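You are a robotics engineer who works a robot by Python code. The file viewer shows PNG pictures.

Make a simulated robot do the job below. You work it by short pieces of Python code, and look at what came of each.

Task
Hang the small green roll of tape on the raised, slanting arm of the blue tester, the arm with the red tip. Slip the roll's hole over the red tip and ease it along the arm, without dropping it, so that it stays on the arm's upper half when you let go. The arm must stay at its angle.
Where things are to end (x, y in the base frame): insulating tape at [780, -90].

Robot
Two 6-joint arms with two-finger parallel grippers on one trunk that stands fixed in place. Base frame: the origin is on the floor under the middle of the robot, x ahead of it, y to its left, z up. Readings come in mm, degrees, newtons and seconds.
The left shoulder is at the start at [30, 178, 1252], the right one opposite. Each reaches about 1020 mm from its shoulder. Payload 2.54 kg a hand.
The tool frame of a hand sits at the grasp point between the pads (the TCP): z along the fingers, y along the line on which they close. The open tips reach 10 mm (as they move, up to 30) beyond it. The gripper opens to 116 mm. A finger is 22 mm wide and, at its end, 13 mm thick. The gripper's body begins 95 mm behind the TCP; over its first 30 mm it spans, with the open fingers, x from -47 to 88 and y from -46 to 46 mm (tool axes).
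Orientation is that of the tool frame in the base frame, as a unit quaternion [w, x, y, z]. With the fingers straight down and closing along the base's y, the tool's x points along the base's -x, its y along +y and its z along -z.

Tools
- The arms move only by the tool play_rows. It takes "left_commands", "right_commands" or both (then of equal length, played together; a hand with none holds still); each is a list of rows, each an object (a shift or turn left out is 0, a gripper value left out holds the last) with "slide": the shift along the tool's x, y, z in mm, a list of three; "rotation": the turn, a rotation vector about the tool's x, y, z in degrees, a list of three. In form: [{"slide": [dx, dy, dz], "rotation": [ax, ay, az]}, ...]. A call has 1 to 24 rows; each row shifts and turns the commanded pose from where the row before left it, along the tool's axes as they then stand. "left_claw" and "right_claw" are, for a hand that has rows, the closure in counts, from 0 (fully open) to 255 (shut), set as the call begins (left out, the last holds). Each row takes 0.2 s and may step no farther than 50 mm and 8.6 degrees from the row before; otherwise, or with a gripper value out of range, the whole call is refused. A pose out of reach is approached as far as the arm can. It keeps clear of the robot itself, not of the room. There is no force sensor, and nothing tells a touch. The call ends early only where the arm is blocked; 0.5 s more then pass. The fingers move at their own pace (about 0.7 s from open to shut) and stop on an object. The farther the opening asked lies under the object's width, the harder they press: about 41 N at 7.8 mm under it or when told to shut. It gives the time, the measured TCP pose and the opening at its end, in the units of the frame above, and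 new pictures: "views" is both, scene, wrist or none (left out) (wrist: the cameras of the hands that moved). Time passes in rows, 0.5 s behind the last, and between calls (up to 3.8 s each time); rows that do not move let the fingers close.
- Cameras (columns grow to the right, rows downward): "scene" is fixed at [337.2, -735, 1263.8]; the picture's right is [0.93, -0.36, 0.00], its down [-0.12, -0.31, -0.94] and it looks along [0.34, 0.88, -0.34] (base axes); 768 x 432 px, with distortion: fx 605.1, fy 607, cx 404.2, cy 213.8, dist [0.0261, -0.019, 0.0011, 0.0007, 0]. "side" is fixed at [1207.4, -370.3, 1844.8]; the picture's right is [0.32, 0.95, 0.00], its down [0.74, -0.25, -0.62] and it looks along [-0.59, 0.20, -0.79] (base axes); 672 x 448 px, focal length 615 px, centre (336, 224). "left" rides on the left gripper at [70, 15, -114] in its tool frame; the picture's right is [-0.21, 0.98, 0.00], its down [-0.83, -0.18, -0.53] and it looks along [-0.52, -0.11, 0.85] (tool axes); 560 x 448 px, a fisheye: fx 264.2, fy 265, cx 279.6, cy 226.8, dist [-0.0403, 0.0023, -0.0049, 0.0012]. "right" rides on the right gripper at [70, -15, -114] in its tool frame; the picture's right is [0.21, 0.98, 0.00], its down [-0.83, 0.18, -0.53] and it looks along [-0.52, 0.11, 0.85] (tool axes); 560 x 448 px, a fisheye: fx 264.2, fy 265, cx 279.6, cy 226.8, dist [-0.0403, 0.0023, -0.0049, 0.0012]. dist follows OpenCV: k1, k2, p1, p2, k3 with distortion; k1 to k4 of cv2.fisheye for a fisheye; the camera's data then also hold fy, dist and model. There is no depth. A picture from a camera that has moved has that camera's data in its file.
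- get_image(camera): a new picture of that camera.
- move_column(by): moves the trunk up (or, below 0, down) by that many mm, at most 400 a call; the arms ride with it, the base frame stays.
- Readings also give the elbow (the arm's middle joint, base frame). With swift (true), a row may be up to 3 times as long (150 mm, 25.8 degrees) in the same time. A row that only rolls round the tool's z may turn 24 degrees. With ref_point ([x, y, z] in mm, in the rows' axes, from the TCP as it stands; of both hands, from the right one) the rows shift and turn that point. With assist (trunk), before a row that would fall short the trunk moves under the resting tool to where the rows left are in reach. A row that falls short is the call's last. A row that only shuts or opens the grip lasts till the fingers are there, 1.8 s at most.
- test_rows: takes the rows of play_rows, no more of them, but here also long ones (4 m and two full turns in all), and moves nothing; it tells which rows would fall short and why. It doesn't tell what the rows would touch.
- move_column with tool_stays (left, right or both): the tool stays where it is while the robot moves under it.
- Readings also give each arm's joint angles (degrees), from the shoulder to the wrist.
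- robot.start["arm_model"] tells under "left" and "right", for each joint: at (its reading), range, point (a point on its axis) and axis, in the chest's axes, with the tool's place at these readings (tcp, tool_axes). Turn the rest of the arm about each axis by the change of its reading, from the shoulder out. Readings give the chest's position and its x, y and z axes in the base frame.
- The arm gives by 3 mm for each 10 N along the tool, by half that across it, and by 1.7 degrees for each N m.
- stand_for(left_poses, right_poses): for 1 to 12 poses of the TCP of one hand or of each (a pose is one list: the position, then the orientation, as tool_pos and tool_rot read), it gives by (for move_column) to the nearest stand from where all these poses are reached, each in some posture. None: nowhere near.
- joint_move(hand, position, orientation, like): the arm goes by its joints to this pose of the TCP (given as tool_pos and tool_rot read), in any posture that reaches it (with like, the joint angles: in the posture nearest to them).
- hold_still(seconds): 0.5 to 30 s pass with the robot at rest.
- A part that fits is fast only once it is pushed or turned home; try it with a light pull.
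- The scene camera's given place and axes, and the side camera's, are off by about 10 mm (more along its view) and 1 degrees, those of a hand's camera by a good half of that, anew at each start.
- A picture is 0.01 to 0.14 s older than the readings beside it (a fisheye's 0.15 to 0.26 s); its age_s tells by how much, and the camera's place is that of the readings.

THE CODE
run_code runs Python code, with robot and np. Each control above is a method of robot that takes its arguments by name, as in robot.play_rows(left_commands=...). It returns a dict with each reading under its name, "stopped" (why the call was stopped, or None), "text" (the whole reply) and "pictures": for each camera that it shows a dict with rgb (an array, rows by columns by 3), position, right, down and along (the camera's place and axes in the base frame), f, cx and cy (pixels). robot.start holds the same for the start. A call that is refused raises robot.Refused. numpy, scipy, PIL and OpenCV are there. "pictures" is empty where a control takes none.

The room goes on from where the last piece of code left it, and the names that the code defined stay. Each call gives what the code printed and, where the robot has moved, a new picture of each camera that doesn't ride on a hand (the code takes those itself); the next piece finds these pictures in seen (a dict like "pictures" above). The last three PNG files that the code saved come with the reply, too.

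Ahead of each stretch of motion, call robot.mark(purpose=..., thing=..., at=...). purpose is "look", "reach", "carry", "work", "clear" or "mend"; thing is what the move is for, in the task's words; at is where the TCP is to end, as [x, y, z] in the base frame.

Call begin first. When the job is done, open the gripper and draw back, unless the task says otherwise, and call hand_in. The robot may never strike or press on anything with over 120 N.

Request:
begin()

```text
The code runs in /workdir/runs/start0.
time: 0.0
left_tool_pos: [452.2, 74.4, 1135.5]
left_tool_rot: [0.0, 0.0, 1.0, -0.001]
left_opening: 116.0
left_joint angles: [-13.6, 13.9, 0.0, 130.8, 0.0, 89.9, 13.6]
left_elbow: [110.6, 157.8, 1592.5]
right_tool_pos: [510.5, -307.0, 1168.5]
right_tool_rot: [-0.001, 0.0, 1.0, 0.0]
right_opening: 115.8
right_joint angles: [15.0, 18.9, 0.0, 121.5, 0.0, 89.9, -15.0]
right_elbow: [141.0, -208.7, 1587.9]
trunk travel left (down, up): [-300.0, 240.0]
chest position: [3.9, 0.1, 1250.5]
chest axes: [[1.0, -0.0002, -0.0025], [0.0002, 1.0, 0.0006], [0.0025, -0.0006, 1.0]]
at 0 s; pictures: scene, side
```

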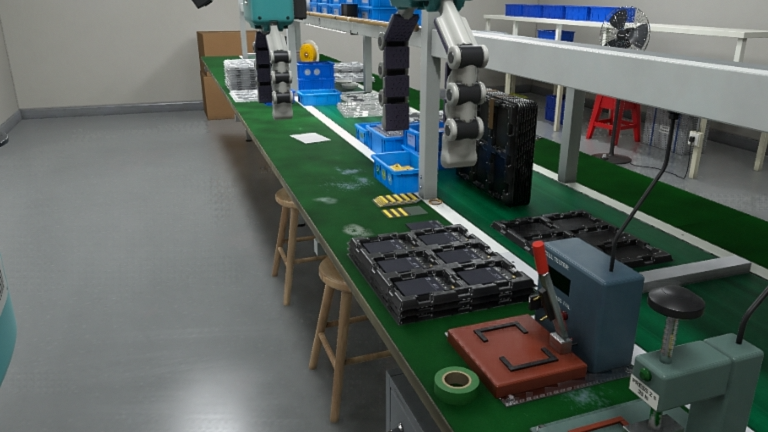

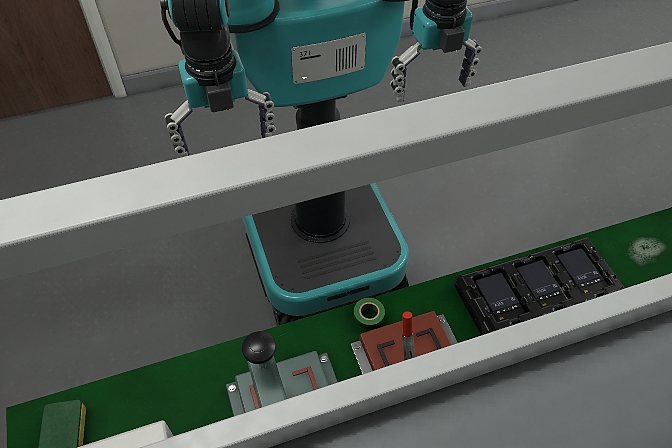

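```python
from PIL import Image
import cv2
print(robot.start.keys())
print(robot.start['arm_model'])
P={}
for c in ['scene','side','left','right']:
    r=robot.get_image(camera=c)
    P[c]=r['pictures'][c]
    print(c,{k:v for k,v in P[c].items() if k!='rgb'})
def crop(img,box,s,name):
    im=Image.fromarray(img).crop(box); im=im.resize((im.width*s,im.height*s),Image.LANCZOS); im.save(name)
crop(P['scene']['rgb'],(410,210,690,420),4,'a.png')
crop(P['side']['rgb'],(320,270,480,390),6,'b.png')
Image.fromarray(np.hstack([P['left']['rgb'],P['right']['rgb']])).save('c.png')
```

```text
dict_keys(['stopped', 'text', 'time', 'left_tool_pos', 'left_tool_rot', 'left_opening', 'left_joint angles', 'left_elbow', 'right_tool_pos', 'right_tool_rot', 'right_opening', 'right_joint angles', 'right_elbow', 'trunk travel left (down, up)', 'chest position', 'chest axes', 'pictures', 'arm_model'])
{'left': {'at': [-13.64, 13.86, 0.0, 130.83, -0.03, 89.89, 13.63], 'range': [[-129.0, 129.0], [-52.0, 84.0], [0.0, 0.0], [28.0, 167.0], [-164.0, 164.0], [-115.0, 115.0], [-172.0, 172.0]], 'point': [[27.2, 178.8, -162.5], [26.8, 178.9, 1.3], [51.2, 173.0, 104.3], [108.3, 159.1, 344.8], [348.8, 100.7, 132.0], [446.0, 77.1, 132.3], [446.3, 77.1, 67.3]], 'axis': [[-0.0025, 0.0006, 1.0], [0.0, 0.0, 0.0], [0.0, 0.0, 0.0], [0.0, 0.0, 0.0], [-0.9718, 0.2359, -0.0026], [0.2359, 0.9718, 0.0005], [-0.0045, 0.0006, 1.0]], 'slides': [False, False, False, False, False, False, False], 'tcp': [447.1, 77.0, -112.7], 'tool_axes': [[-1.0, 0.0002, -0.0045], [0.0002, 1.0, -0.0006], [0.0045, -0.0006, -1.0]]}, 'right': {'at': [15.0, 18.89, 0.0, 121.52, 0.02, 89.91, -14.99], 'range': [[-129.0, 129.0], [-52.0, 84.0], [0.0, 0.0], [28.0, 167.0], [-164.0, 164.0], [-115.0, 115.0], [-172.0, 172.0]], 'point': [[27.2, -177.5, -162.3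], [26.8, -177.4, 1.5], [59.7, -186.2, 102.0], [136.5, -206.8, 336.4], [405.7, -278.9, 166.5], [502.3, -304.8, 166.7], [502.6, -304.8, 101.7]], 'axis': [[0.0025, -0.0006, -1.0], [0.0, 0.0, 0.0], [0.0, 0.0, 0.0], [0.0, 0.0, 0.0], [0.966, -0.2587, 0.0026], [0.2587, 0.9659, 0.0004], [0.0041, -0.0007, -1.0]], 'slides': [False, False, False, False, False, False, False], 'tcp': [503.4, -304.9, -78.3], 'tool_axes': [[-1.0, 0.0001, -0.0041], [0.0001, 1.0, -0.0007], [0.0041, -0.0007, -1.0]]}}
scene {'position': array([ 337.2, -735. , 1263.8]), 'right': array([ 0.9343, -0.3565,  0.    ]), 'down': array([-0.1199, -0.3142, -0.9417]), 'along': array([ 0.3357,  0.8799, -0.3363]), 'f': 605.1, 'cx': 404.2, 'cy': 213.8, 'fy': 607.0, 'dist': array([ 0.0261, -0.019 ,  0.0011,  0.0007,  0.    ]), 'model': 'radial', 'age_s': 0.055}
side {'position': array([1207.4, -370.3, 1844.8]), 'right': array([0.3167, 0.9485, 0.    ]), 'down': array([ 0.7449, -0.2487, -0.6191]), 'along': array([-0.5872,  0.1961, -0.7853]), 'f': 615.4, 'cx': 336.0, 'cy': 224.0, 'age_s': 0.035}
left {'position': array([ 383.4,   91.8, 1248.6]), 'right': array([2.161e-01, 9.764e-01, 4.000e-04]), 'down': array([ 0.8255, -0.1829,  0.5339]), 'along': array([ 0.5214, -0.115 , -0.8456]), 'f': 264.2, 'cx': 279.6, 'cy': 226.8, 'fy': 265.0, 'dist': array([-0.0403,  0.0023, -0.0049,  0.0012]), 'model': 'fisheye', 'age_s': 0.181}
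right {'position': array([ 438.9, -322.4, 1283.1]), 'right': array([-2.146e-01,  9.767e-01,  5.000e-04]), 'down': array([0.8262, 0.1812, 0.5334]), 'along': array([ 0.5209,  0.1149, -0.8459]), 'f': 264.2, 'cx': 279.6, 'cy': 226.8, 'fy': 265.0, 'dist': array([-0.0403,  0.0023, -0.0049,  0.0012]), 'model': 'fisheye', 'age_s': 0.181}
at 0 s; pictures: a.png, b.png, c.png
```

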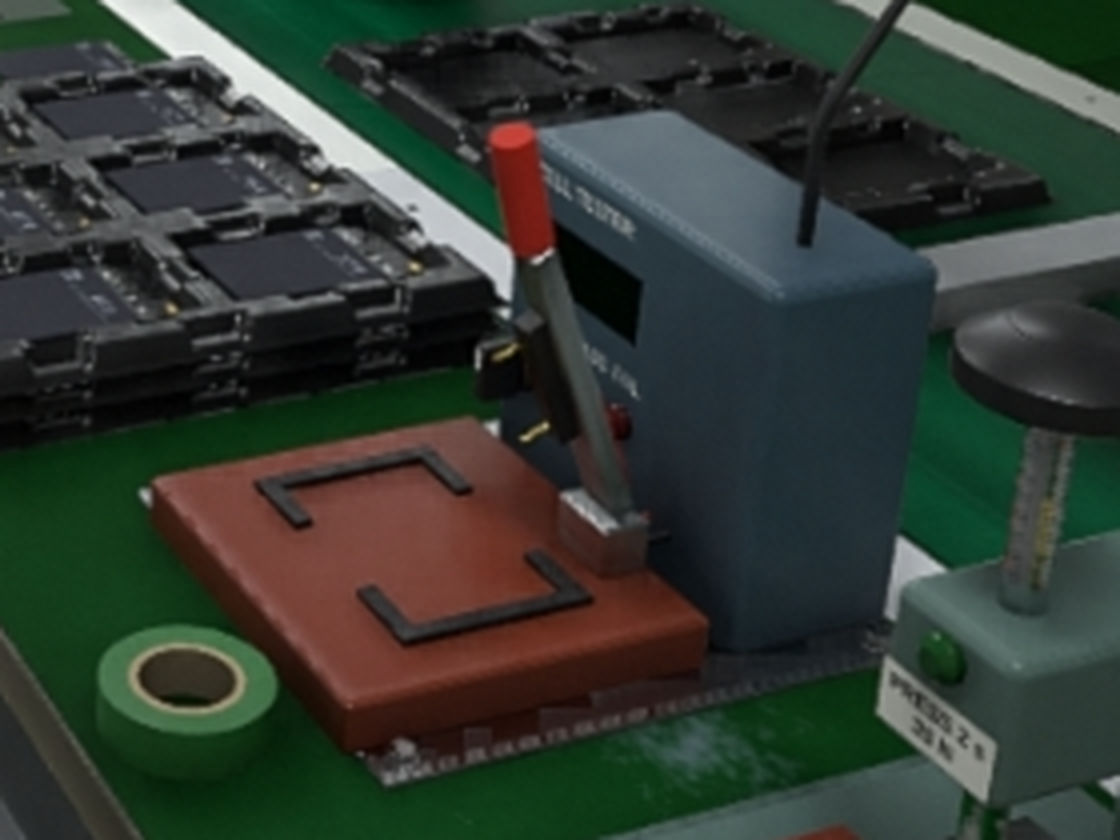

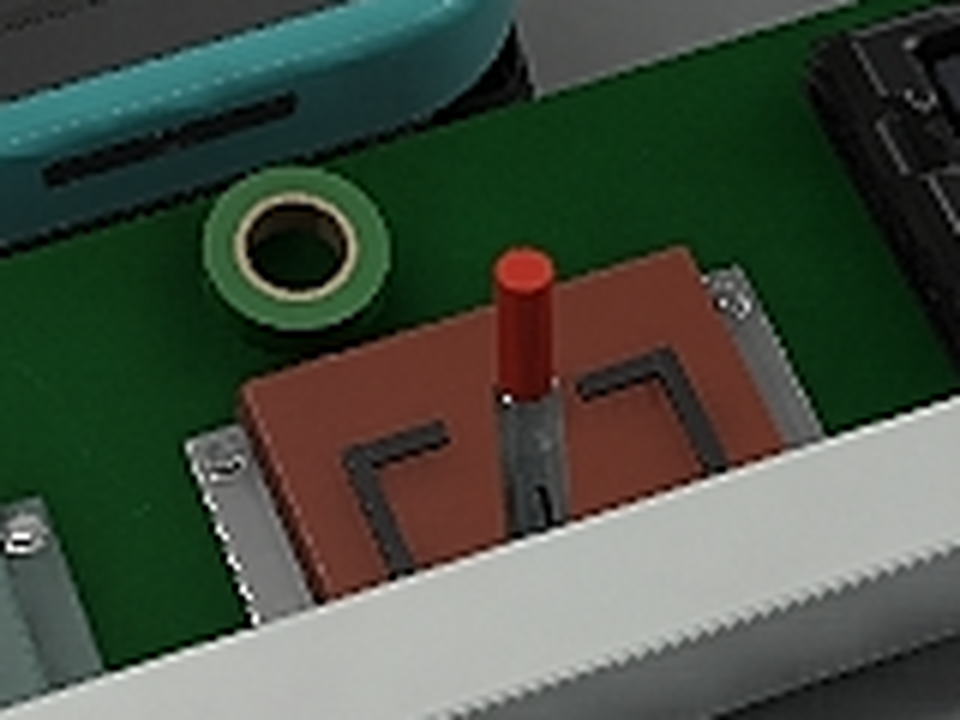

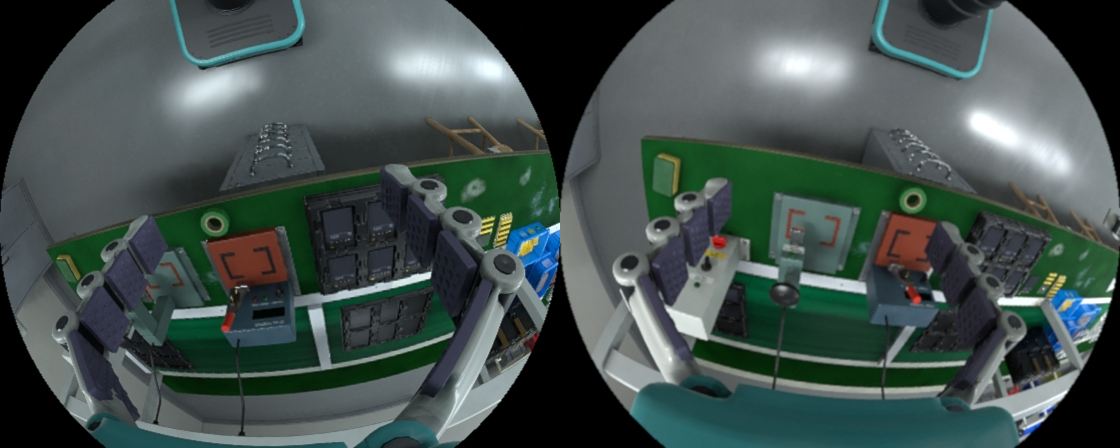

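```python
from scipy.spatial.transform import Rotation as Rot
from scipy.optimize import least_squares
def camR(c): return np.array([c['right'],c['down'],c['along']])
def proj(c,X):
    X=np.atleast_2d(np.array(X,float)); p=(X-c['position'])@camR(c).T
    fx=c['f']; fy=c.get('fy',fx); m=c.get('model')
    if m=='fisheye':
        r=np.hypot(p[:,0],p[:,1]); th=np.arctan2(r,p[:,2]); k=c['dist']
        td=th*(1+k[0]*th**2+k[1]*th**4+k[2]*th**6+k[3]*th**8)
        x=p[:,0]/r*td; y=p[:,1]/r*td
    else:
        x=p[:,0]/p[:,2]; y=p[:,1]/p[:,2]
        if m=='radial':
            k1,k2,p1,p2,k3=c['dist']; r2=x*x+y*y; f=1+k1*r2+k2*r2**2+k3*r2**3
            x,y=x*f+2*p1*x*y+p2*(r2+2*x*x), y*f+p1*(r2+2*y*y)+2*p2*x*y
    return np.stack([fx*x+c['cx'],fy*y+c['cy']],1)
def ray(c,uv):
    fx=c['f']; fy=c.get('fy',fx); m=c.get('model')
    K=np.array([[fx,0,c['cx']],[0,fy,c['cy']],[0,0,1.]])
    pt=np.array([[uv]],float)
    if m=='fisheye': x,y=cv2.fisheye.undistortPoints(pt,K,np.array(c['dist'],float))[0,0]
    elif m=='radial': x,y=cv2.undistortPoints(pt,K,np.array(c['dist'],float))[0,0]
    else: x,y=(uv[0]-c['cx'])/fx,(uv[1]-c['cy'])/fy
    d=np.array([x,y,1])@camR(c); return d/np.linalg.norm(d)
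def tri(obs):
    A=np.zeros((3,3));b=np.zeros(3)
    for c,uv in obs:
        d=ray(c,uv);M=np.eye(3)-np.outer(d,d);A+=M;b+=M@c['position']
    X=np.linalg.solve(A,b)
    return X,[np.round(proj(c,X)[0]-uv,1) for c,uv in obs]
def onz(c,uv,z):
    d=ray(c,uv); return c['position']+d*(z-c['position'][2])/d[2]
def crop(img,box,s,name,grid=10):
    from PIL import ImageDraw
    im=Image.fromarray(img).crop(box); im=im.resize((im.width*s,im.height*s),Image.BICUBIC)
    d=ImageDraw.Draw(im)
    if grid:
        for u in range((box[0]//grid+1)*grid,box[2],grid):
            x=(u-box[0]+.5)*s; d.line([x,0,x,6],fill='yellow'); d.text((x-8,7),str(u),fill='yellow')
        for v in range((box[1]//grid+1)*grid,box[3],grid):
            y=(v-box[1]+.5)*s; d.line([0,y,6,y],fill='yellow'); d.text((8,y-5),str(v),fill='yellow')
    if name: im.save(name)
    return im
crop(P['left']['rgb'],(180,195,320,355),7,'a.png')
crop(P['right']['rgb'],(280,175,420,335),7,'b.png')
crop(P['scene']['rgb'],(510,230,600,370),8,'c.png')
```

```text
at 0 s; pictures: a.png, b.png, c.png
```

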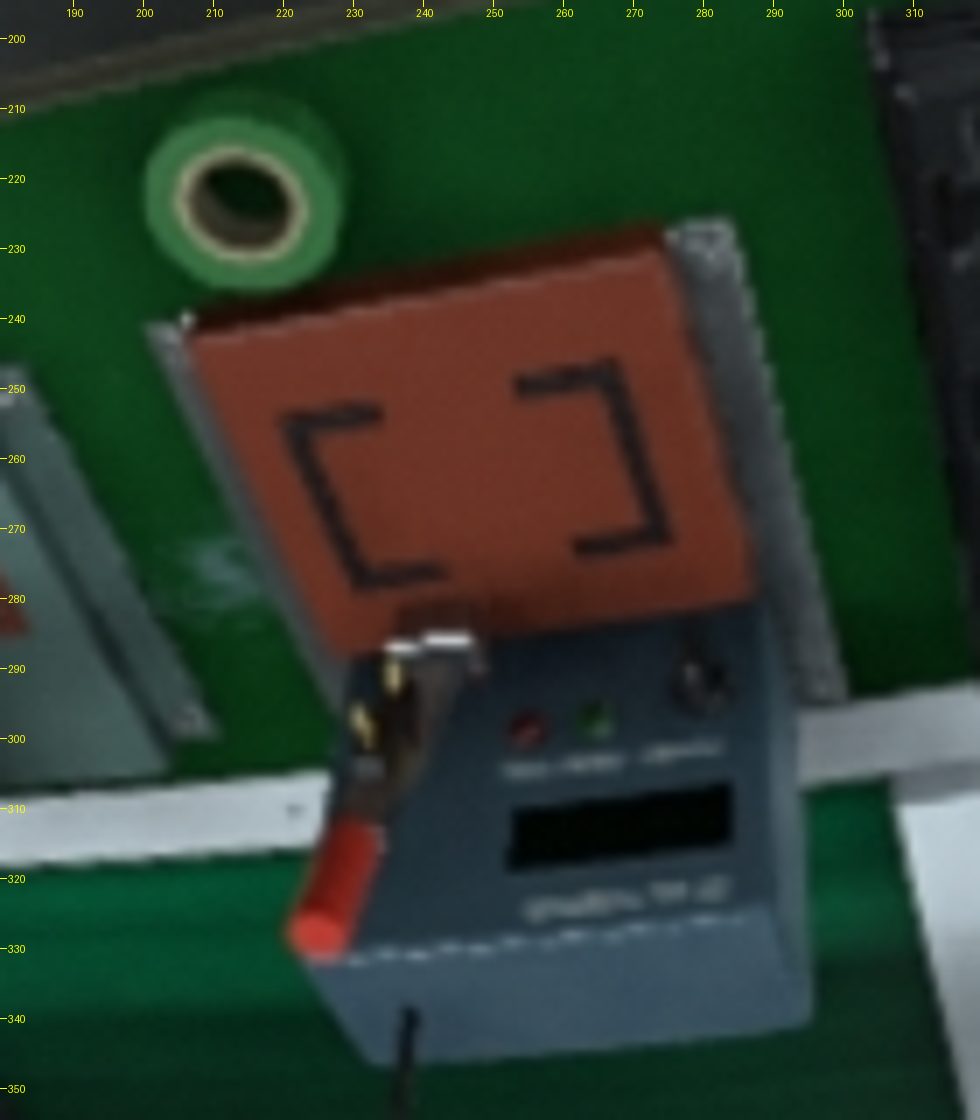

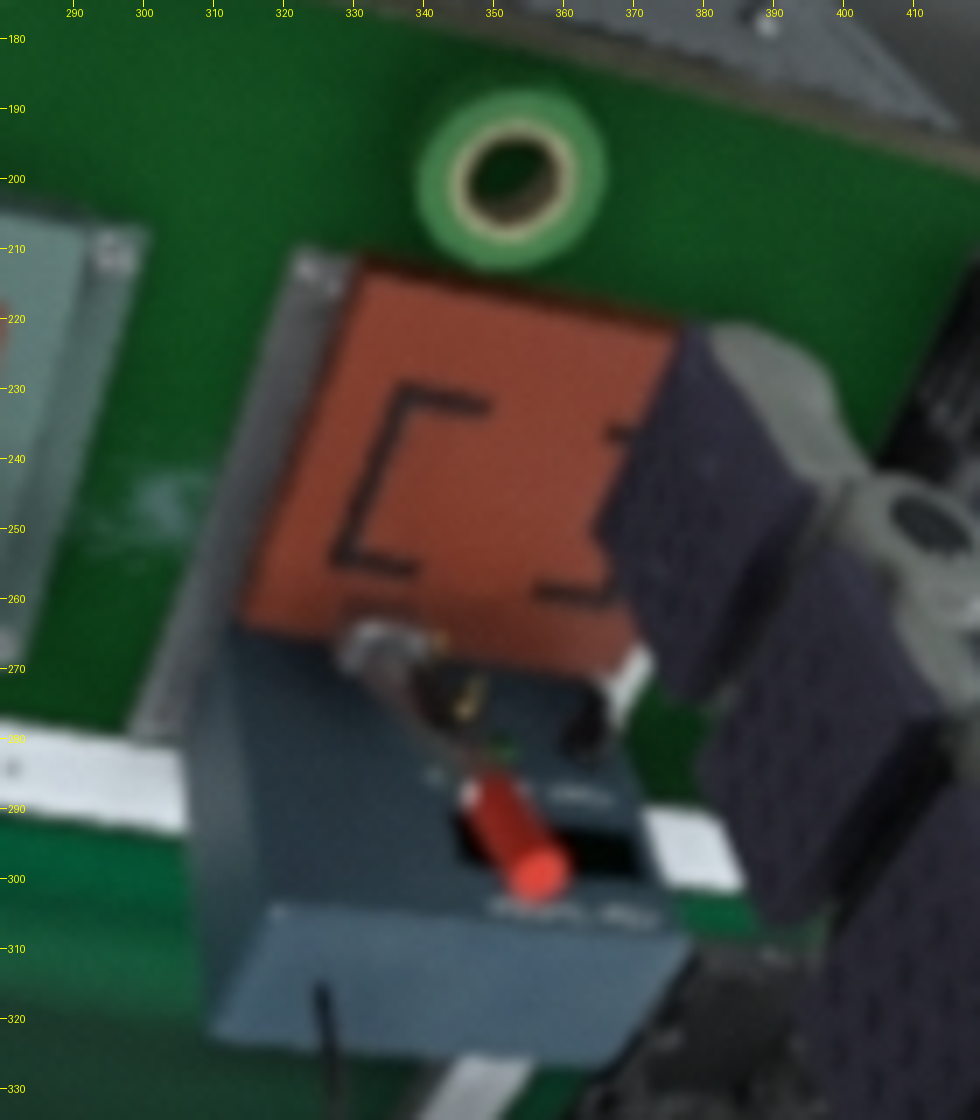

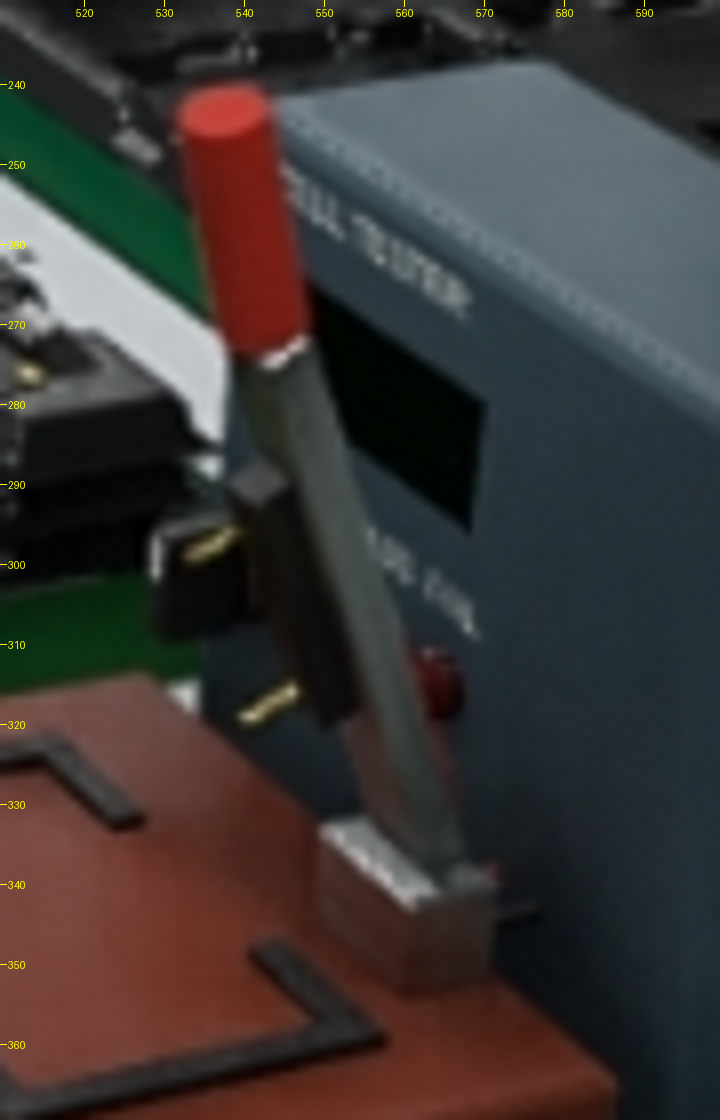

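```python
crop(P['scene']['rgb'],(425,305,600,415),6,'a.png')
crop(P['side']['rgb'],(340,285,470,380),8,'b.png')
crop(P['scene']['rgb'],(425,355,490,415),14,'c.png',5)
```

```text
at 0 s; pictures: a.png, b.png, c.png
```

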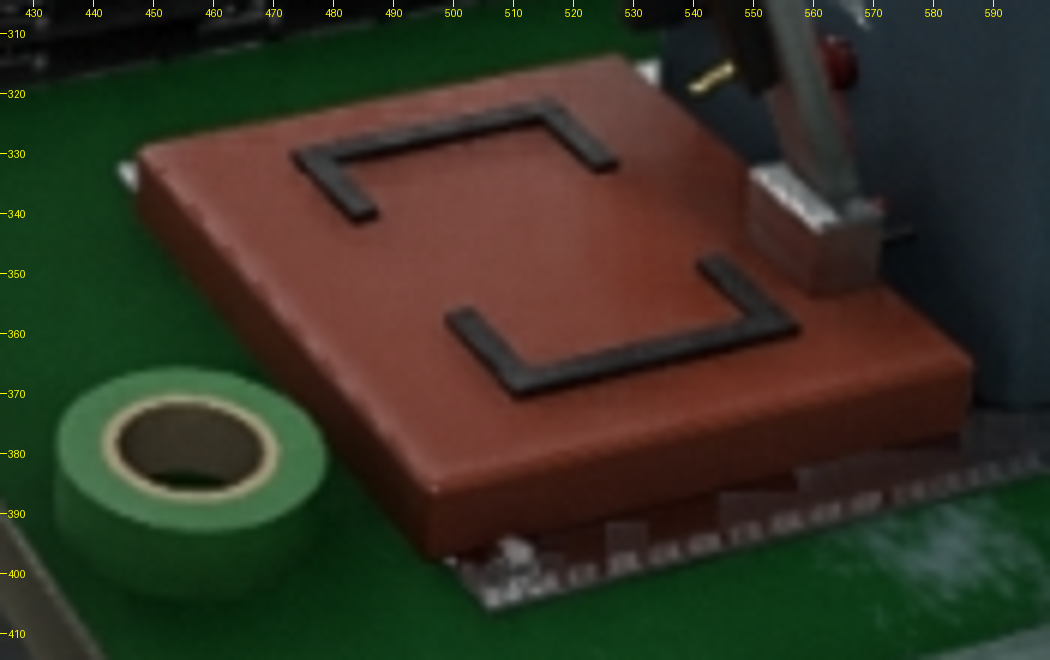

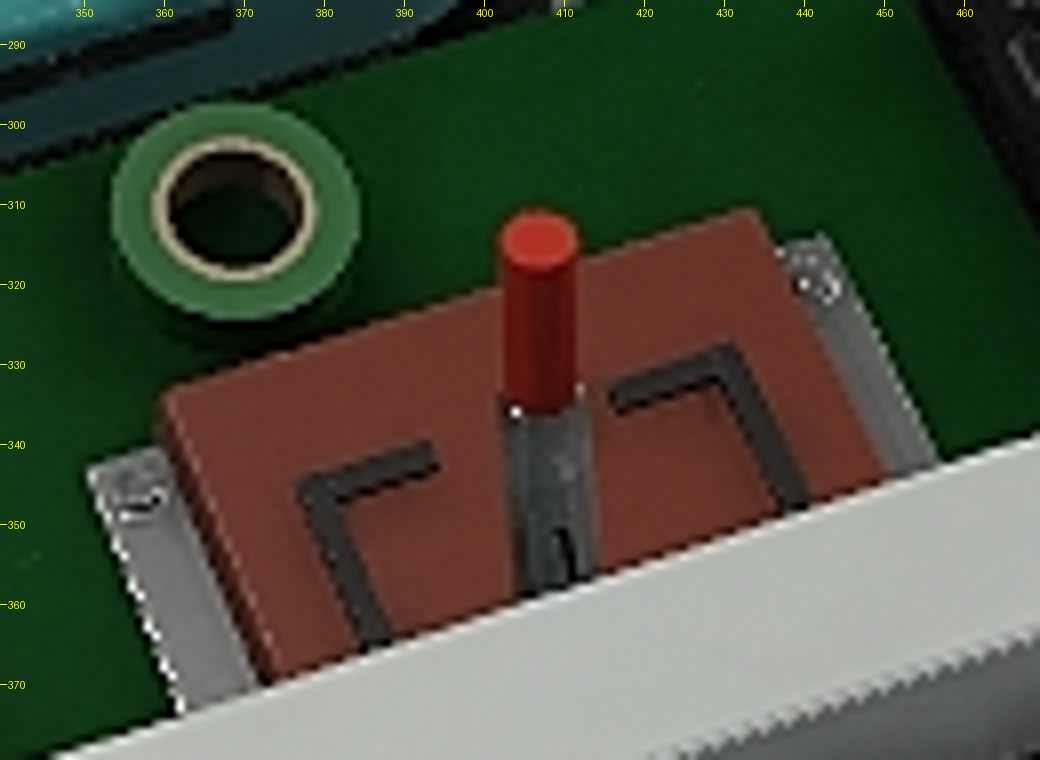

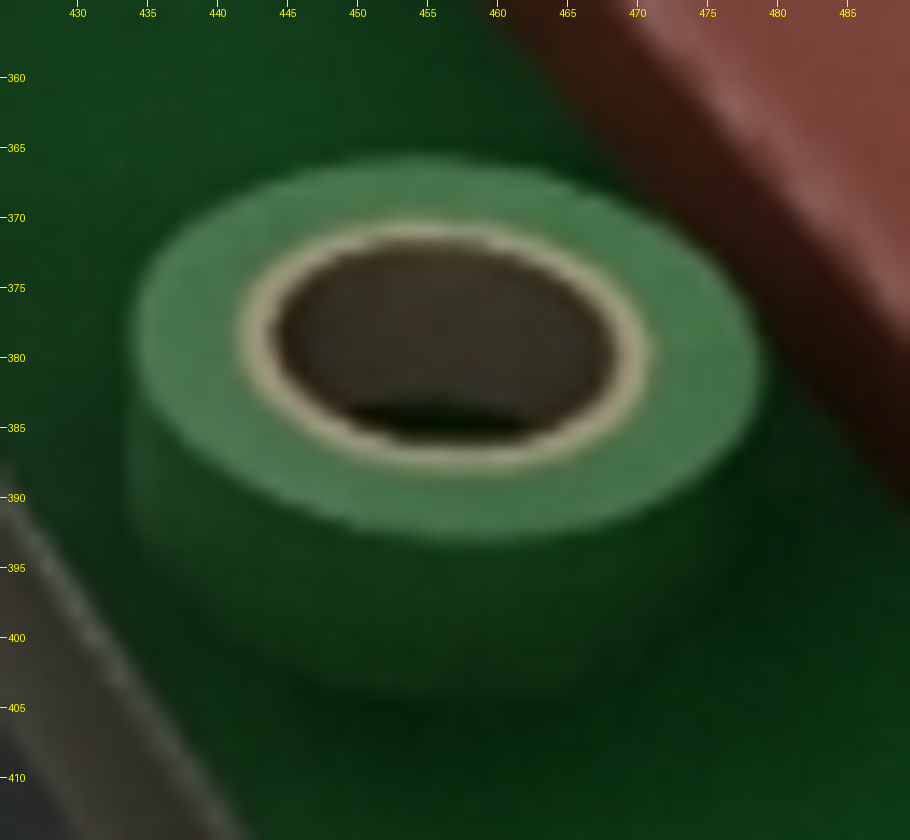

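```python
OBS={
'roll':{'scene':(456.4,379.2),'side':(369,310.75),'left':(214.1,223.5),'right':(352.6,200.2)},
'tip':{'scene':(537.75,243.5),'side':(406.9,314.6),'left':(224.8,327.9),'right':(356.5,299.4)},
'redb':{'scene':(542.6,272.0),'side':(407.25,333.5),'left':(229.5,313.8),'right':(349.5,287.8)},
'bNR':{'scene':(510.8,368.4),'side':(378.9,346),'left':(220.9,254.6),'right':(337.5,230.8)},
'bNL':{'scene':(475.6,331.0),'side':(430,329.5),'left':(266.4,247.8)},
'bFR':{'scene':(555.0,358.2),'left':(231.2,277.5),'right':(328.5,254.2)},
'bFL':{'scene':(515.4,322.5),'left':(274.1,271.2)},
'pNR':{'scene':(497.2,386),'side':(359.9,334),'left':(206.6,242.6),'right':(331.2,212.8)},
'pNL':{'scene':(447.8,329.5),'side':(433.5,310.5),'left':(274.5,229.9)},
'pFL':{'scene':(527.8,314.2),'left':(287.4,279.8)},
'pFR':{'scene':(586.5,364.8),'right':(314.2,263.4)},
'boxTR':{'scene':(604.0,284.0),'right':(318.6,304.6)},
}
for k,o in OBS.items():
    X,e=tri([(P[c],uv) for c,uv in o.items()]); print(k,X.round(1),e)
def adj(c,p):
    c=dict(c); R=camR(c)
    c['position']=c['position']+p[:3]@R
    R2=Rot.from_rotvec(np.radians(p[3:])).as_matrix()@R
    c['right'],c['down'],c['along']=R2
    return c
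def BA(OBS,P,grp,extra=None):
    names=list(OBS); G=sorted(set(grp.values()))
    X0=np.array([tri([(P[c],uv) for c,uv in OBS[k].items()])[0] for k in names])
    def un(x):
        cp={g:x[6*i:6*i+6] for i,g in enumerate(G)}
        return cp,dict(zip(names,x[6*len(G):].reshape(-1,3)))
    def f(x):
        cp,X=un(x); r=[]
        C={c:adj(P[c],cp[g]) for c,g in grp.items()}
        for k in names:
            for c,uv in OBS[k].items(): r+=list((proj(C[c],X[k])[0]-uv)/0.5)
        for g in G:
            s=np.array([6,6,9,.6,.6,.6]) if g in('scene','side') else np.array([3,3,4,.35,.35,.35])
            r+=list(cp[g]/s)
        if extra: r+=extra(X)
        return np.array(r)
    s=least_squares(f,np.r_[np.zeros(6*len(G)),X0.ravel()],loss='soft_l1')
    cp,X=un(s.x); C={c:adj(P[c],cp[g]) for c,g in grp.items()}
    cov=np.linalg.inv(s.jac.T@s.jac); sd=np.sqrt(np.diag(cov))[6*len(G):].reshape(-1,3)
    for g in G: print(g,cp[g].round(2))
    for k,d in zip(names,sd): print(k,X[k].round(1),d.round(1),{c:np.round(proj(C[c],X[k])[0]-uv,1).tolist() for c,uv in OBS[k].items()})
    return cp,X,C
def ex(X):
    r=[]
    for grp_ in (['bNR','bNL','bFR','bFL'],['pNR','pNL','pFR','pFL']):
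        z=np.array([X[k][2] for k in grp_]); r+=list((z-z.mean())/0.5)
    return r
cp,X,C=BA(OBS,P,{c:c for c in ['scene','side','left','right']},ex)
```

```text
roll [ 643.5 -111.7  779.5] [array([-4.5,  1.8]), array([0.7, 1.7]), array([-0.7,  4. ]), array([ 1.1, -1.6])]
tip [ 765.  -100.6  957.4] [array([-2.9, -1. ]), array([-0.4,  2.5]), array([-0.5,  1.2]), array([ 0.3, -0.8])]
redb [ 776.5 -100.8  913.5] [array([-2.7, -0.6]), array([-0.5,  2.3]), array([-0.3,  1.6]), array([ 0.6, -1. ])]
bNR [ 722.7 -122.2  784.6] [array([-2.9,  1.4]), array([0.3, 1.3]), array([-0.3,  3.3]), array([ 0.9, -1.9])]
bNL [721.6 -14.9 784. ] [array([-4.2,  1. ]), array([0.9, 1.5]), array([-1.,  2.])]
bFR [ 796.4 -120.9  781.9] [array([-1.8,  2.1]), array([0.3, 2.4]), array([ 0.2, -0.9])]
bFL [796.5 -12.3 780.3] [array([-2. ,  1.9]), array([0.2, 1.8])]
pNR [ 686.1 -147.2  780.1] [array([-4.3,  2.8]), array([0.2, 1.7]), array([-1. ,  3.4]), array([ 1.7, -0.7])]
pNL [684.3  11.  779.6] [array([-5.8,  1.2]), array([1.5, 1.9]), array([-1.5,  2.9])]
pFL [835.3  12.3 775. ] [array([-1.6,  1.6]), array([0.2, 1.4])]
pFR [ 833.2 -147.2  782.5] [array([ 0.2, -0.2]), array([ 0.1, -0.1])]
boxTR [ 850.3 -143.7  902.5] [array([ 0.6, -0.6]), array([ 0.2, -0.5])]
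left [-0.2   1.96 10.64  0.26 -0.05  0.63]
right [ 2.05 -0.91 -1.58 -0.22 -0.22 -0.02]
scene [ -5.52  -2.49 -19.32   0.1    0.31   0.33]
side [-1.22  1.77 -0.99  0.13 -0.29 -0.07]
roll [ 644.3 -108.   775.3] [4.5 3.5 6.7] {'scene': [0.0, -0.1], 'side': [0.0, 0.1], 'left': [0.0, 0.1], 'right': [-0.0, -0.4]}
tip [765.9 -95.7 955.2] [4.7 3.3 4.9] {'scene': [-0.1, -0.0], 'side': [0.1, 0.1], 'left': [-0.1, -0.2], 'right': [-0.0, 0.2]}
redb [777.7 -96.  911. ] [4.8 3.4 5.3] {'scene': [0.0, -0.1], 'side': [-0.2, 0.1], 'left': [0.2, -0.2], 'right': [0.1, -0.0]}
bNR [ 723.9 -118.3  780.8] [4.9 3.5 6.6] {'scene': [0.3, -0.1], 'side': [-0.1, -0.4], 'left': [0.3, 0.3], 'right': [-0.0, -0.7]}
bNL [723.1 -11.6 781. ] [4.9 3.7 6.7] {'scene': [0.5, 0.0], 'side': [0.0, -0.3], 'left': [0.1, -0.4]}
bFR [ 795.8 -117.7  780.9] [5.5 3.7 6.7] {'scene': [-0.3, 0.0], 'left': [0.1, 0.1], 'right': [-0.5, 0.2]}
bFL [794.1 -10.2 781.1] [5.6 3.9 6.7] {'scene': [0.1, 0.2], 'left': [0.2, -0.1]}
pNR [ 687.8 -143.3  776.7] [4.7 3.5 6.7] {'scene': [-0.3, 0.3], 'side': [-0.0, 0.2], 'left': [-0.5, 0.3], 'right': [0.8, 1.0]}
pNL [685.7  13.9 776.8] [4.8 3.8 6.8] {'scene': [-0.4, 0.2], 'side': [0.3, 0.2], 'left': [-0.3, 0.4]}
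pFL [832.   13.8 776.7] [6.  4.1 6.8] {'scene': [0.1, -0.1], 'left': [-0.0, -0.1]}
pFR [ 833.2 -141.9  776.7] [6.  3.8 6.7] {'scene': [-0.0, -0.1], 'right': [-0.1, -0.0]}
boxTR [ 848.3 -139.8  900.9] [5.9 4.  5.7] {'scene': [0.1, -0.1], 'right': [0.1, -0.2]}
at 0 s; pictures: none, as the robot has not moved
```

```python
from PIL import ImageDraw
def circ(cn,n,r,N=60):
    n=np.array(n,float);n/=np.linalg.norm(n)
    a=np.cross(n,[0,1,0.01]);a/=np.linalg.norm(a);b=np.cross(n,a)
    t=np.linspace(0,2*np.pi,N+1)
    return np.array(cn)+r*(np.outer(np.cos(t),a)+np.outer(np.sin(t),b))
def overlay(img,c,box,s,curves,name=None,grid=10):
    im=crop(img,box,s,None,grid); d=ImageDraw.Draw(im)
    for cv_,col in curves:
        uv=proj(c,cv_); xy=(uv-np.array(box[:2])+.5)*s
        d.line([tuple(p) for p in xy],fill=col,width=1)
    if name: im.save(name)
    return im
r0=X['roll']
for nm,c,pts in [('scene',C['scene'],[(433.8,378),(478.9,380.5),(443.9,378.3),(468.4,379.8)]),('side',C['side'],[(353.3,310.5),(384.6,310.8),(360.4,310.5),(377.5,310.8)])]:
    print(nm,[np.linalg.norm(onz(c,p,r0[2])-r0).round(1) for p in pts])
ax=X['tip']-X['redb']; print(np.linalg.norm(ax)); ax/=np.linalg.norm(ax); print(ax,np.degrees(np.arccos(ax[2])))
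cur=[(circ(r0,[0,0,1],29.5),'red'),(circ(r0,[0,0,1],16),'red'),(circ(r0-[0,0,19],[0,0,1],29.5),'red'),(circ(r0-[0,0,19],[0,0,1],16),'cyan')]
overlay(P['scene']['rgb'],C['scene'],(425,355,490,415),14,cur,'a.png')
cur=[(circ(X['tip']-ax*t,ax,7.5),'cyan') for t in (0,45,75,120,160)]+[(np.array([X['tip'],X['tip']-ax*180]),'yellow')]
overlay(P['scene']['rgb'],C['scene'],(510,230,600,370),8,cur,'b.png')
print([onz(C['scene'],p,757).round(1) for p in [(425,388),(441,414),(300,207)]])
Image.fromarray(P['scene']['rgb']).resize((1536,864),Image.LANCZOS).save('c.png')
```

```text
scene [np.float64(31.3), np.float64(30.8), np.float64(17.3), np.float64(16.4)]
side [np.float64(31.2), np.float64(31.0), np.float64(17.1), np.float64(16.9)]
45.799063608155166
[-0.2560608   0.00725841  0.96663343] 14.84254816855578
[array([605.8, -88.1, 757. ]), array([ 604.3, -146.9,  757. ]), array([593.8, 736.6, 757. ])]
at 0 s; pictures: a.png, b.png, c.png
```

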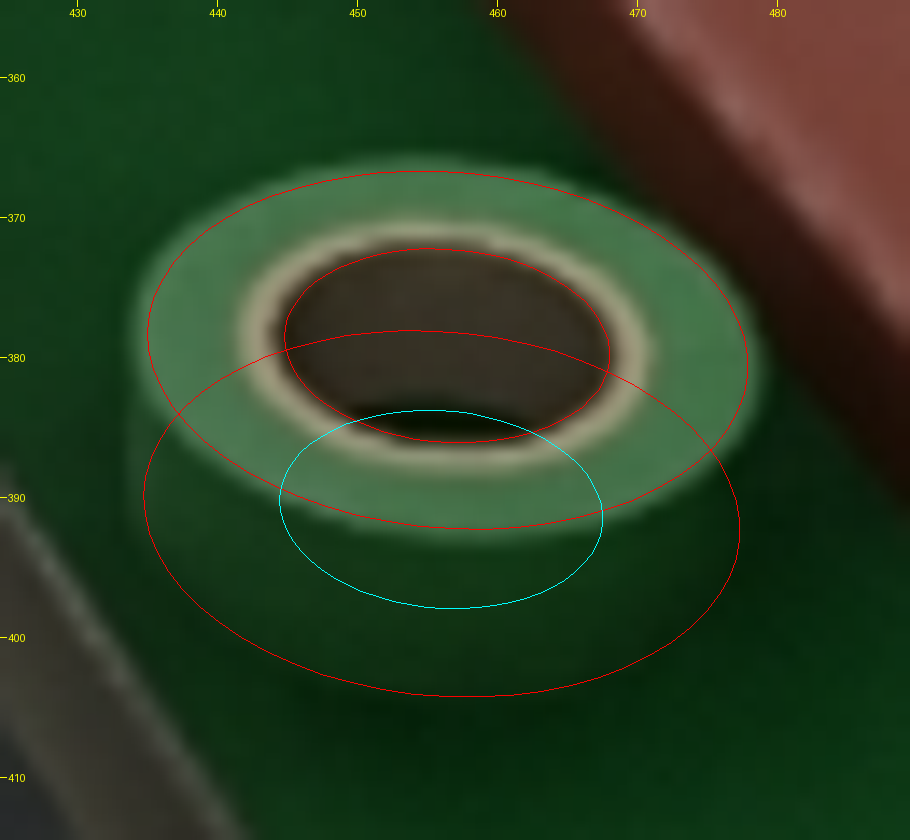

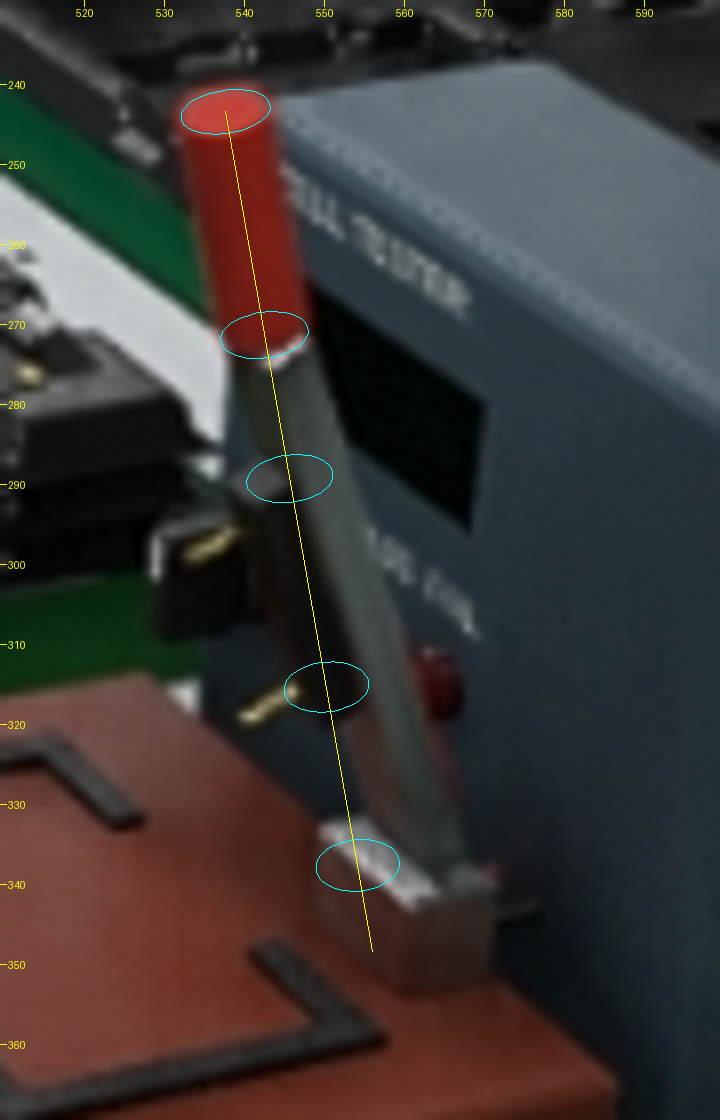

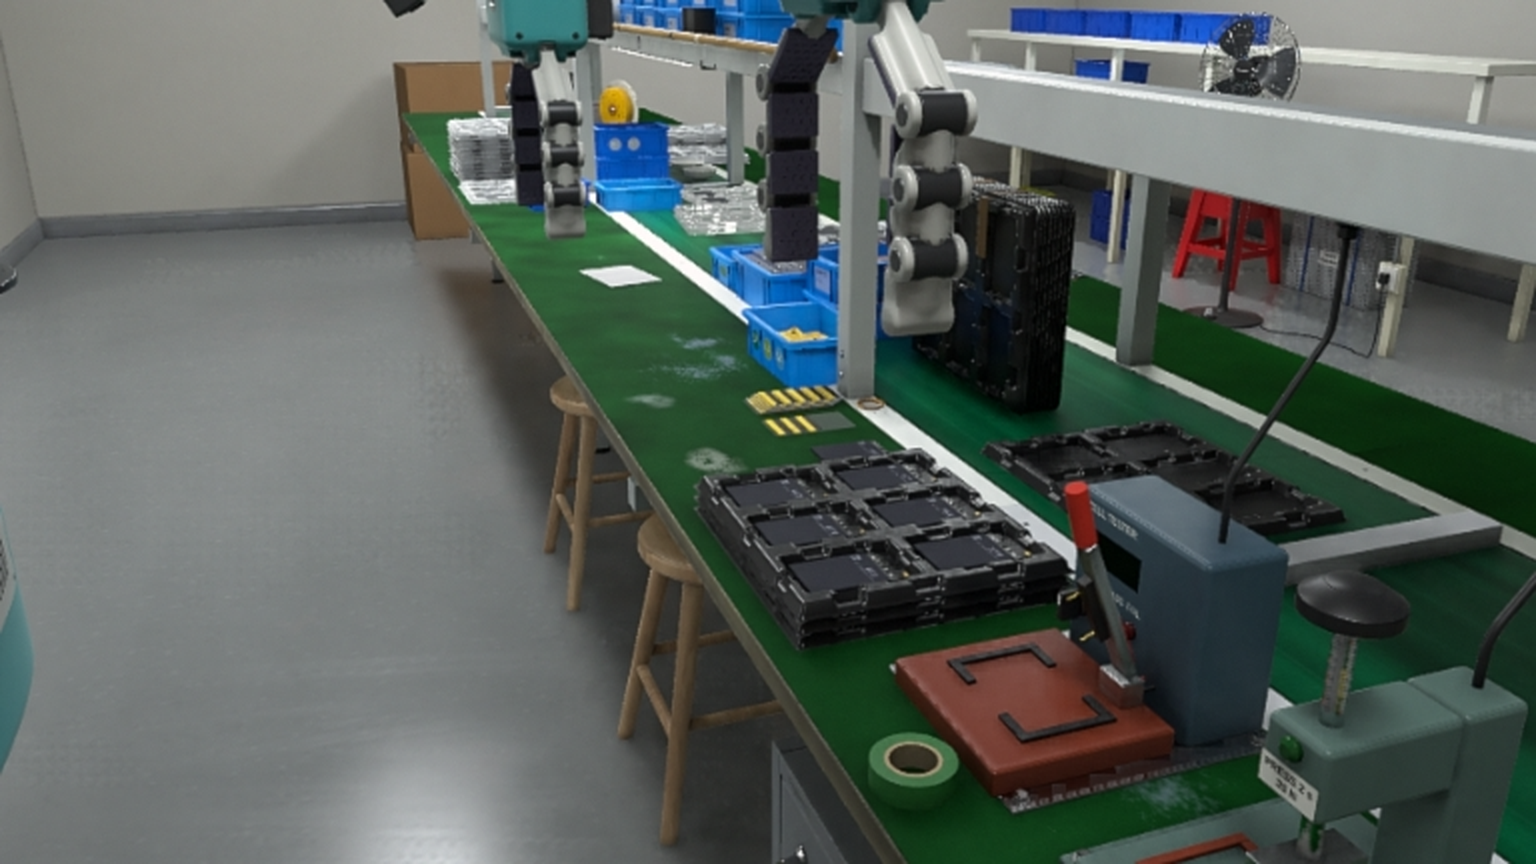

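```python
def ony(c,uv,y):
    d=ray(c,uv); return c['position']+d*(y-c['position'][1])/d[1]
S=C['scene']
for n,p,y in [('grey top right edge',(548.6,273),-103),('grey top mid edge',(543,276),-103),('grey bot right',(567,336),-103),('grey bot mid',(562,338),-103),('block top near corner',(541.6,292.5),-102),('block top inner',(546,290),-102),('block bot',(550,320.5),-102),('pin1 tip',(533,299.3),-96),('pin1 root',(539,296),-96),('pin2 tip',(540,319.3),-96),('pin2 root',(546.3,315.8),-96),('cable',(611,271),-125)]:
    print(n,ony(S,p,y).round(1))
print('post foot',onz(S,(421,198),756),onz(S,(436,198),756))
# beams (parallel to y): directions in the x-z plane
def xz(c,uv):
    d=ray(c,uv); return c['position'][[0,2]],d[[0,2]]/np.linalg.norm(d[[0,2]])
def isect(a,b):
    t=np.linalg.solve(np.c_[a[1],-b[1]],b[0]-a[0]); return a[0]+t[0]*a[1]
print('lower beam front top edge',isect(xz(S,(768,76)),xz(C['side'],(672,273))))
print('lower beam front bottom',isect(xz(S,(768,130)),xz(C['side'],(672,273))))
for p in [(336,115),(336,160),(336,195)]: print(xz(C['side'],p))
crop(P['scene']['rgb'],(360,0,510,180),6,'a.png')
Image.fromarray(P['left']['rgb']).resize((1120,896),Image.LANCZOS).save('b.png')
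Image.fromarray(P['right']['rgb']).resize((1120,896),Image.LANCZOS).save('c.png')
```

```text
grey top right edge [ 782.7 -103.   911.6]
grey top mid edge [ 774.  -103.   908.4]
grey bot right [ 824.5 -103.   803.3]
grey bot mid [ 816.  -103.   801.7]
block top near corner [ 774.7 -102.   882.4]
block top inner [ 781.6 -102.   885.1]
block bot [ 793.  -102.   834.5]
pin1 tip [765.6 -96.  870.4]
pin1 root [775.1 -96.  873.9]
pin2 tip [780.1 -96.  835.8]
pin2 root [790.3 -96.  839.5]
cable [ 870.1 -125.   910.4]
post foot [918.46489052 701.44540095 756.        ] [956.92239177 687.55250355 756.        ]
lower beam front top edge [ 934.98845022 1190.49127846]
lower beam front bottom [ 913.25765968 1138.61031185]
(array([1208.91786723, 1844.48142717]), array([-0.7263959 , -0.68727651]))
(array([1208.91786723, 1844.48142717]), array([-0.67522021, -0.73761621]))
(array([1208.91786723, 1844.48142717]), array([-0.63269036, -0.77440487]))
at 0 s; pictures: a.png, b.png, c.png
```

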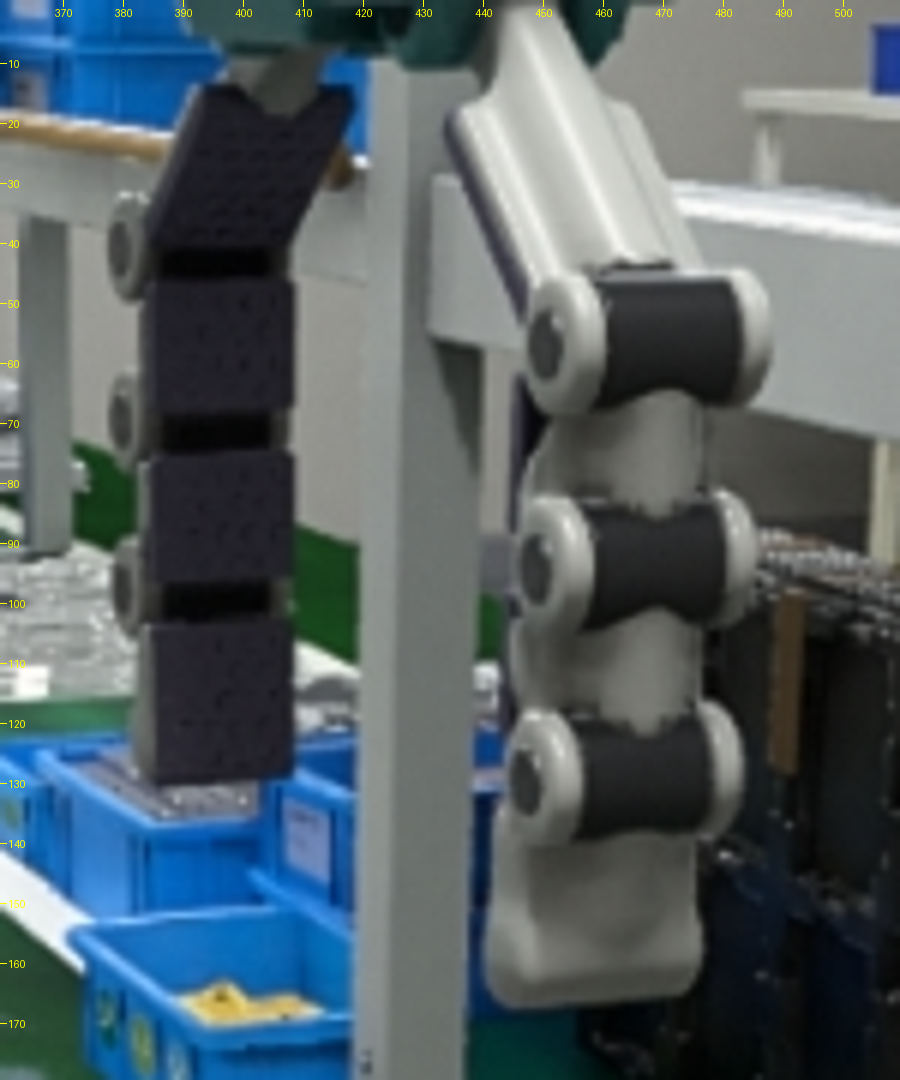

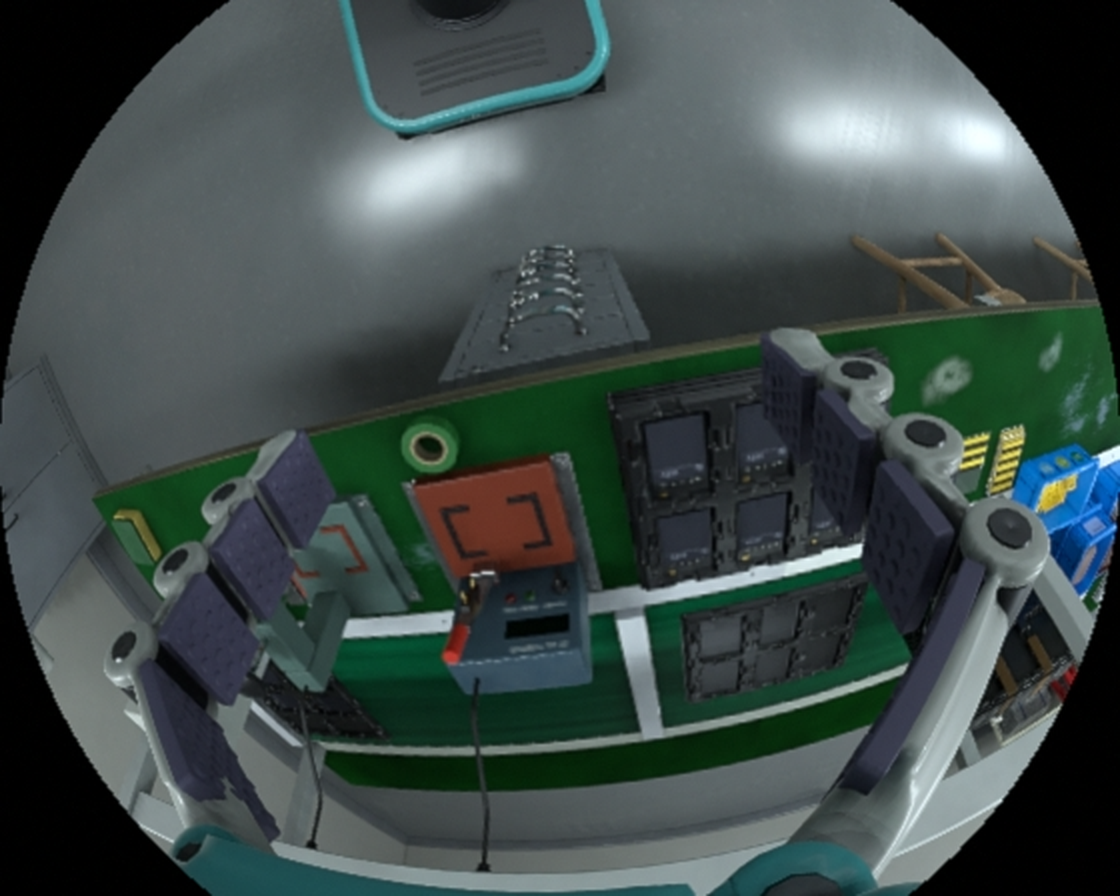

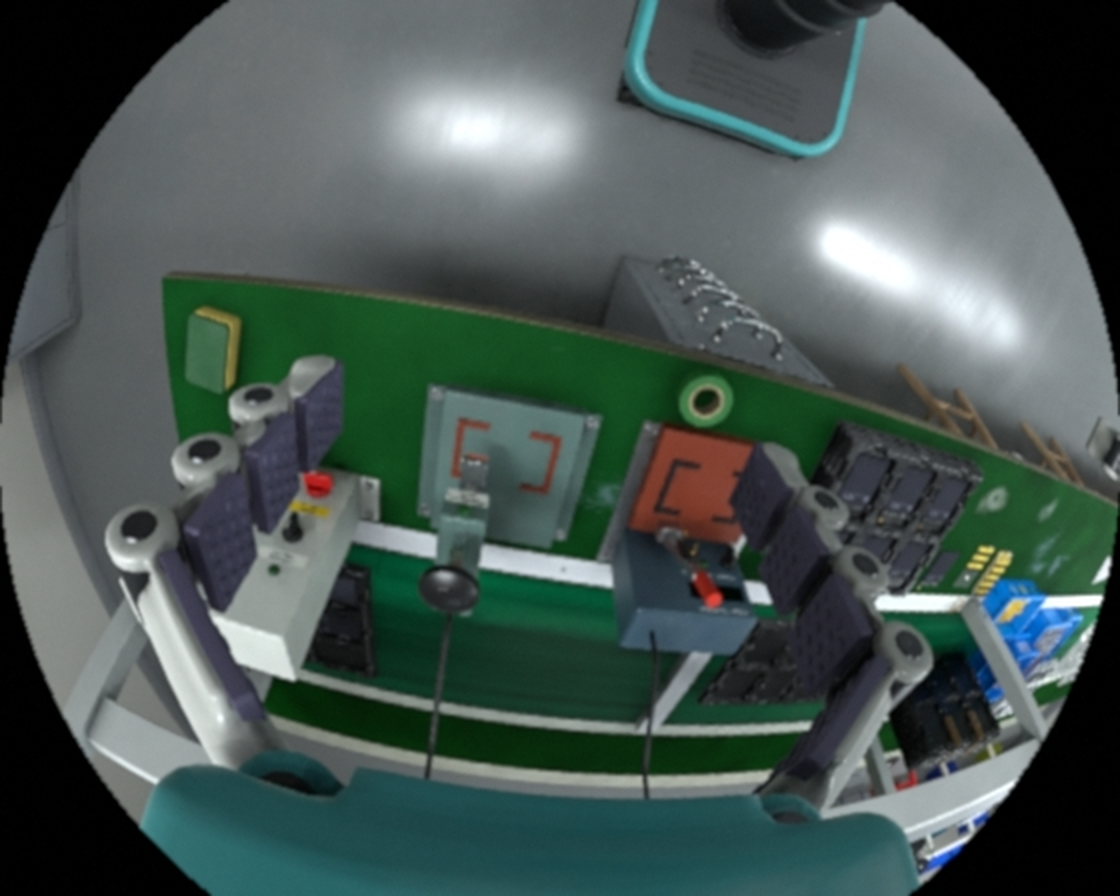

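```python
def q2R(q): return Rot.from_quat([q[1],q[2],q[3],q[0]])
def Rtilt(a):  # fingers down, leaning forward by a degrees
    return Rot.from_euler('y',-a,degrees=True)*q2R([0,0,1,0])
cmd={'p':np.array(robot.start['right_tool_pos'],float),'R':q2R(robot.start['right_tool_rot'])}
def mkrows(poses):
    p,R=cmd['p'],cmd['R']; rows=[]
    for p2,R2 in poses:
        rows.append({'slide':[float(v) for v in R.inv().apply(p2-p)],'rotation':[float(v) for v in np.degrees((R.inv()*R2).as_rotvec())]})
        p,R=p2,R2
    return rows
def bez(ctrl,R1,n,ease=0.8):
    ctrl=[cmd['p']]+[np.array(c,float) for c in ctrl]
    t=np.linspace(0,1,400)[:,None]; pts=[np.ones_like(t)*c for c in ctrl]
    while len(pts)>1: pts=[(1-t)*a+t*b for a,b in zip(pts[:-1],pts[1:])]
    pts=pts[0]; L=np.r_[0,np.cumsum(np.linalg.norm(np.diff(pts,axis=0),axis=1))]
    u=np.arange(1,n+1)/n; u=u-ease*np.sin(2*np.pi*u)/(2*np.pi)
    rv=(cmd['R'].inv()*R1).as_rotvec()
    return [(np.array([np.interp(s*L[-1],L,pts[:,i]) for i in range(3)]),cmd['R']*Rot.from_rotvec(rv*s)) for s in u]
LOG=[]
def play(poses,claw=None,views='both'):
    rows=mkrows(poses); kw={}
    if claw is not None: kw['right_claw']=int(claw)
    r=robot.play_rows(right_commands=rows,views=views,**kw)
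    cmd['p'],cmd['R']=poses[-1]
    LOG.append(r)
    print(r['stopped'],r['time'],r['right_tool_pos'],r['right_tool_rot'],r['right_opening'],'cmd',cmd['p'].round(1), 'roterr',np.degrees((cmd['R'].inv()*q2R(r['right_tool_rot'])).as_rotvec()).round(2))
    return r
poses=bez([(640,-115,1030),(644,-108,900)],Rtilt(0),13,0.6)
rows=mkrows(poses); print(np.round([np.linalg.norm(r['slide']) for r in rows],1))
t=robot.test_rows(right_commands=mkrows(poses+[(np.array([644,-108,785.]),Rtilt(0)),(np.array([660,-105,980.]),Rtilt(8)),(np.array([755,-96,1010.]),Rtilt(18)),(np.array([785,-96,905.]),Rtilt(21))]))
print(t['text'])
```

```text
[12.1 15.9 22.6 30.7 38.4 43.8 45.7 43.7 38.3 30.7 22.6 15.9 12.1]
every row is in reach
at 0 s; pictures: scene, side
```

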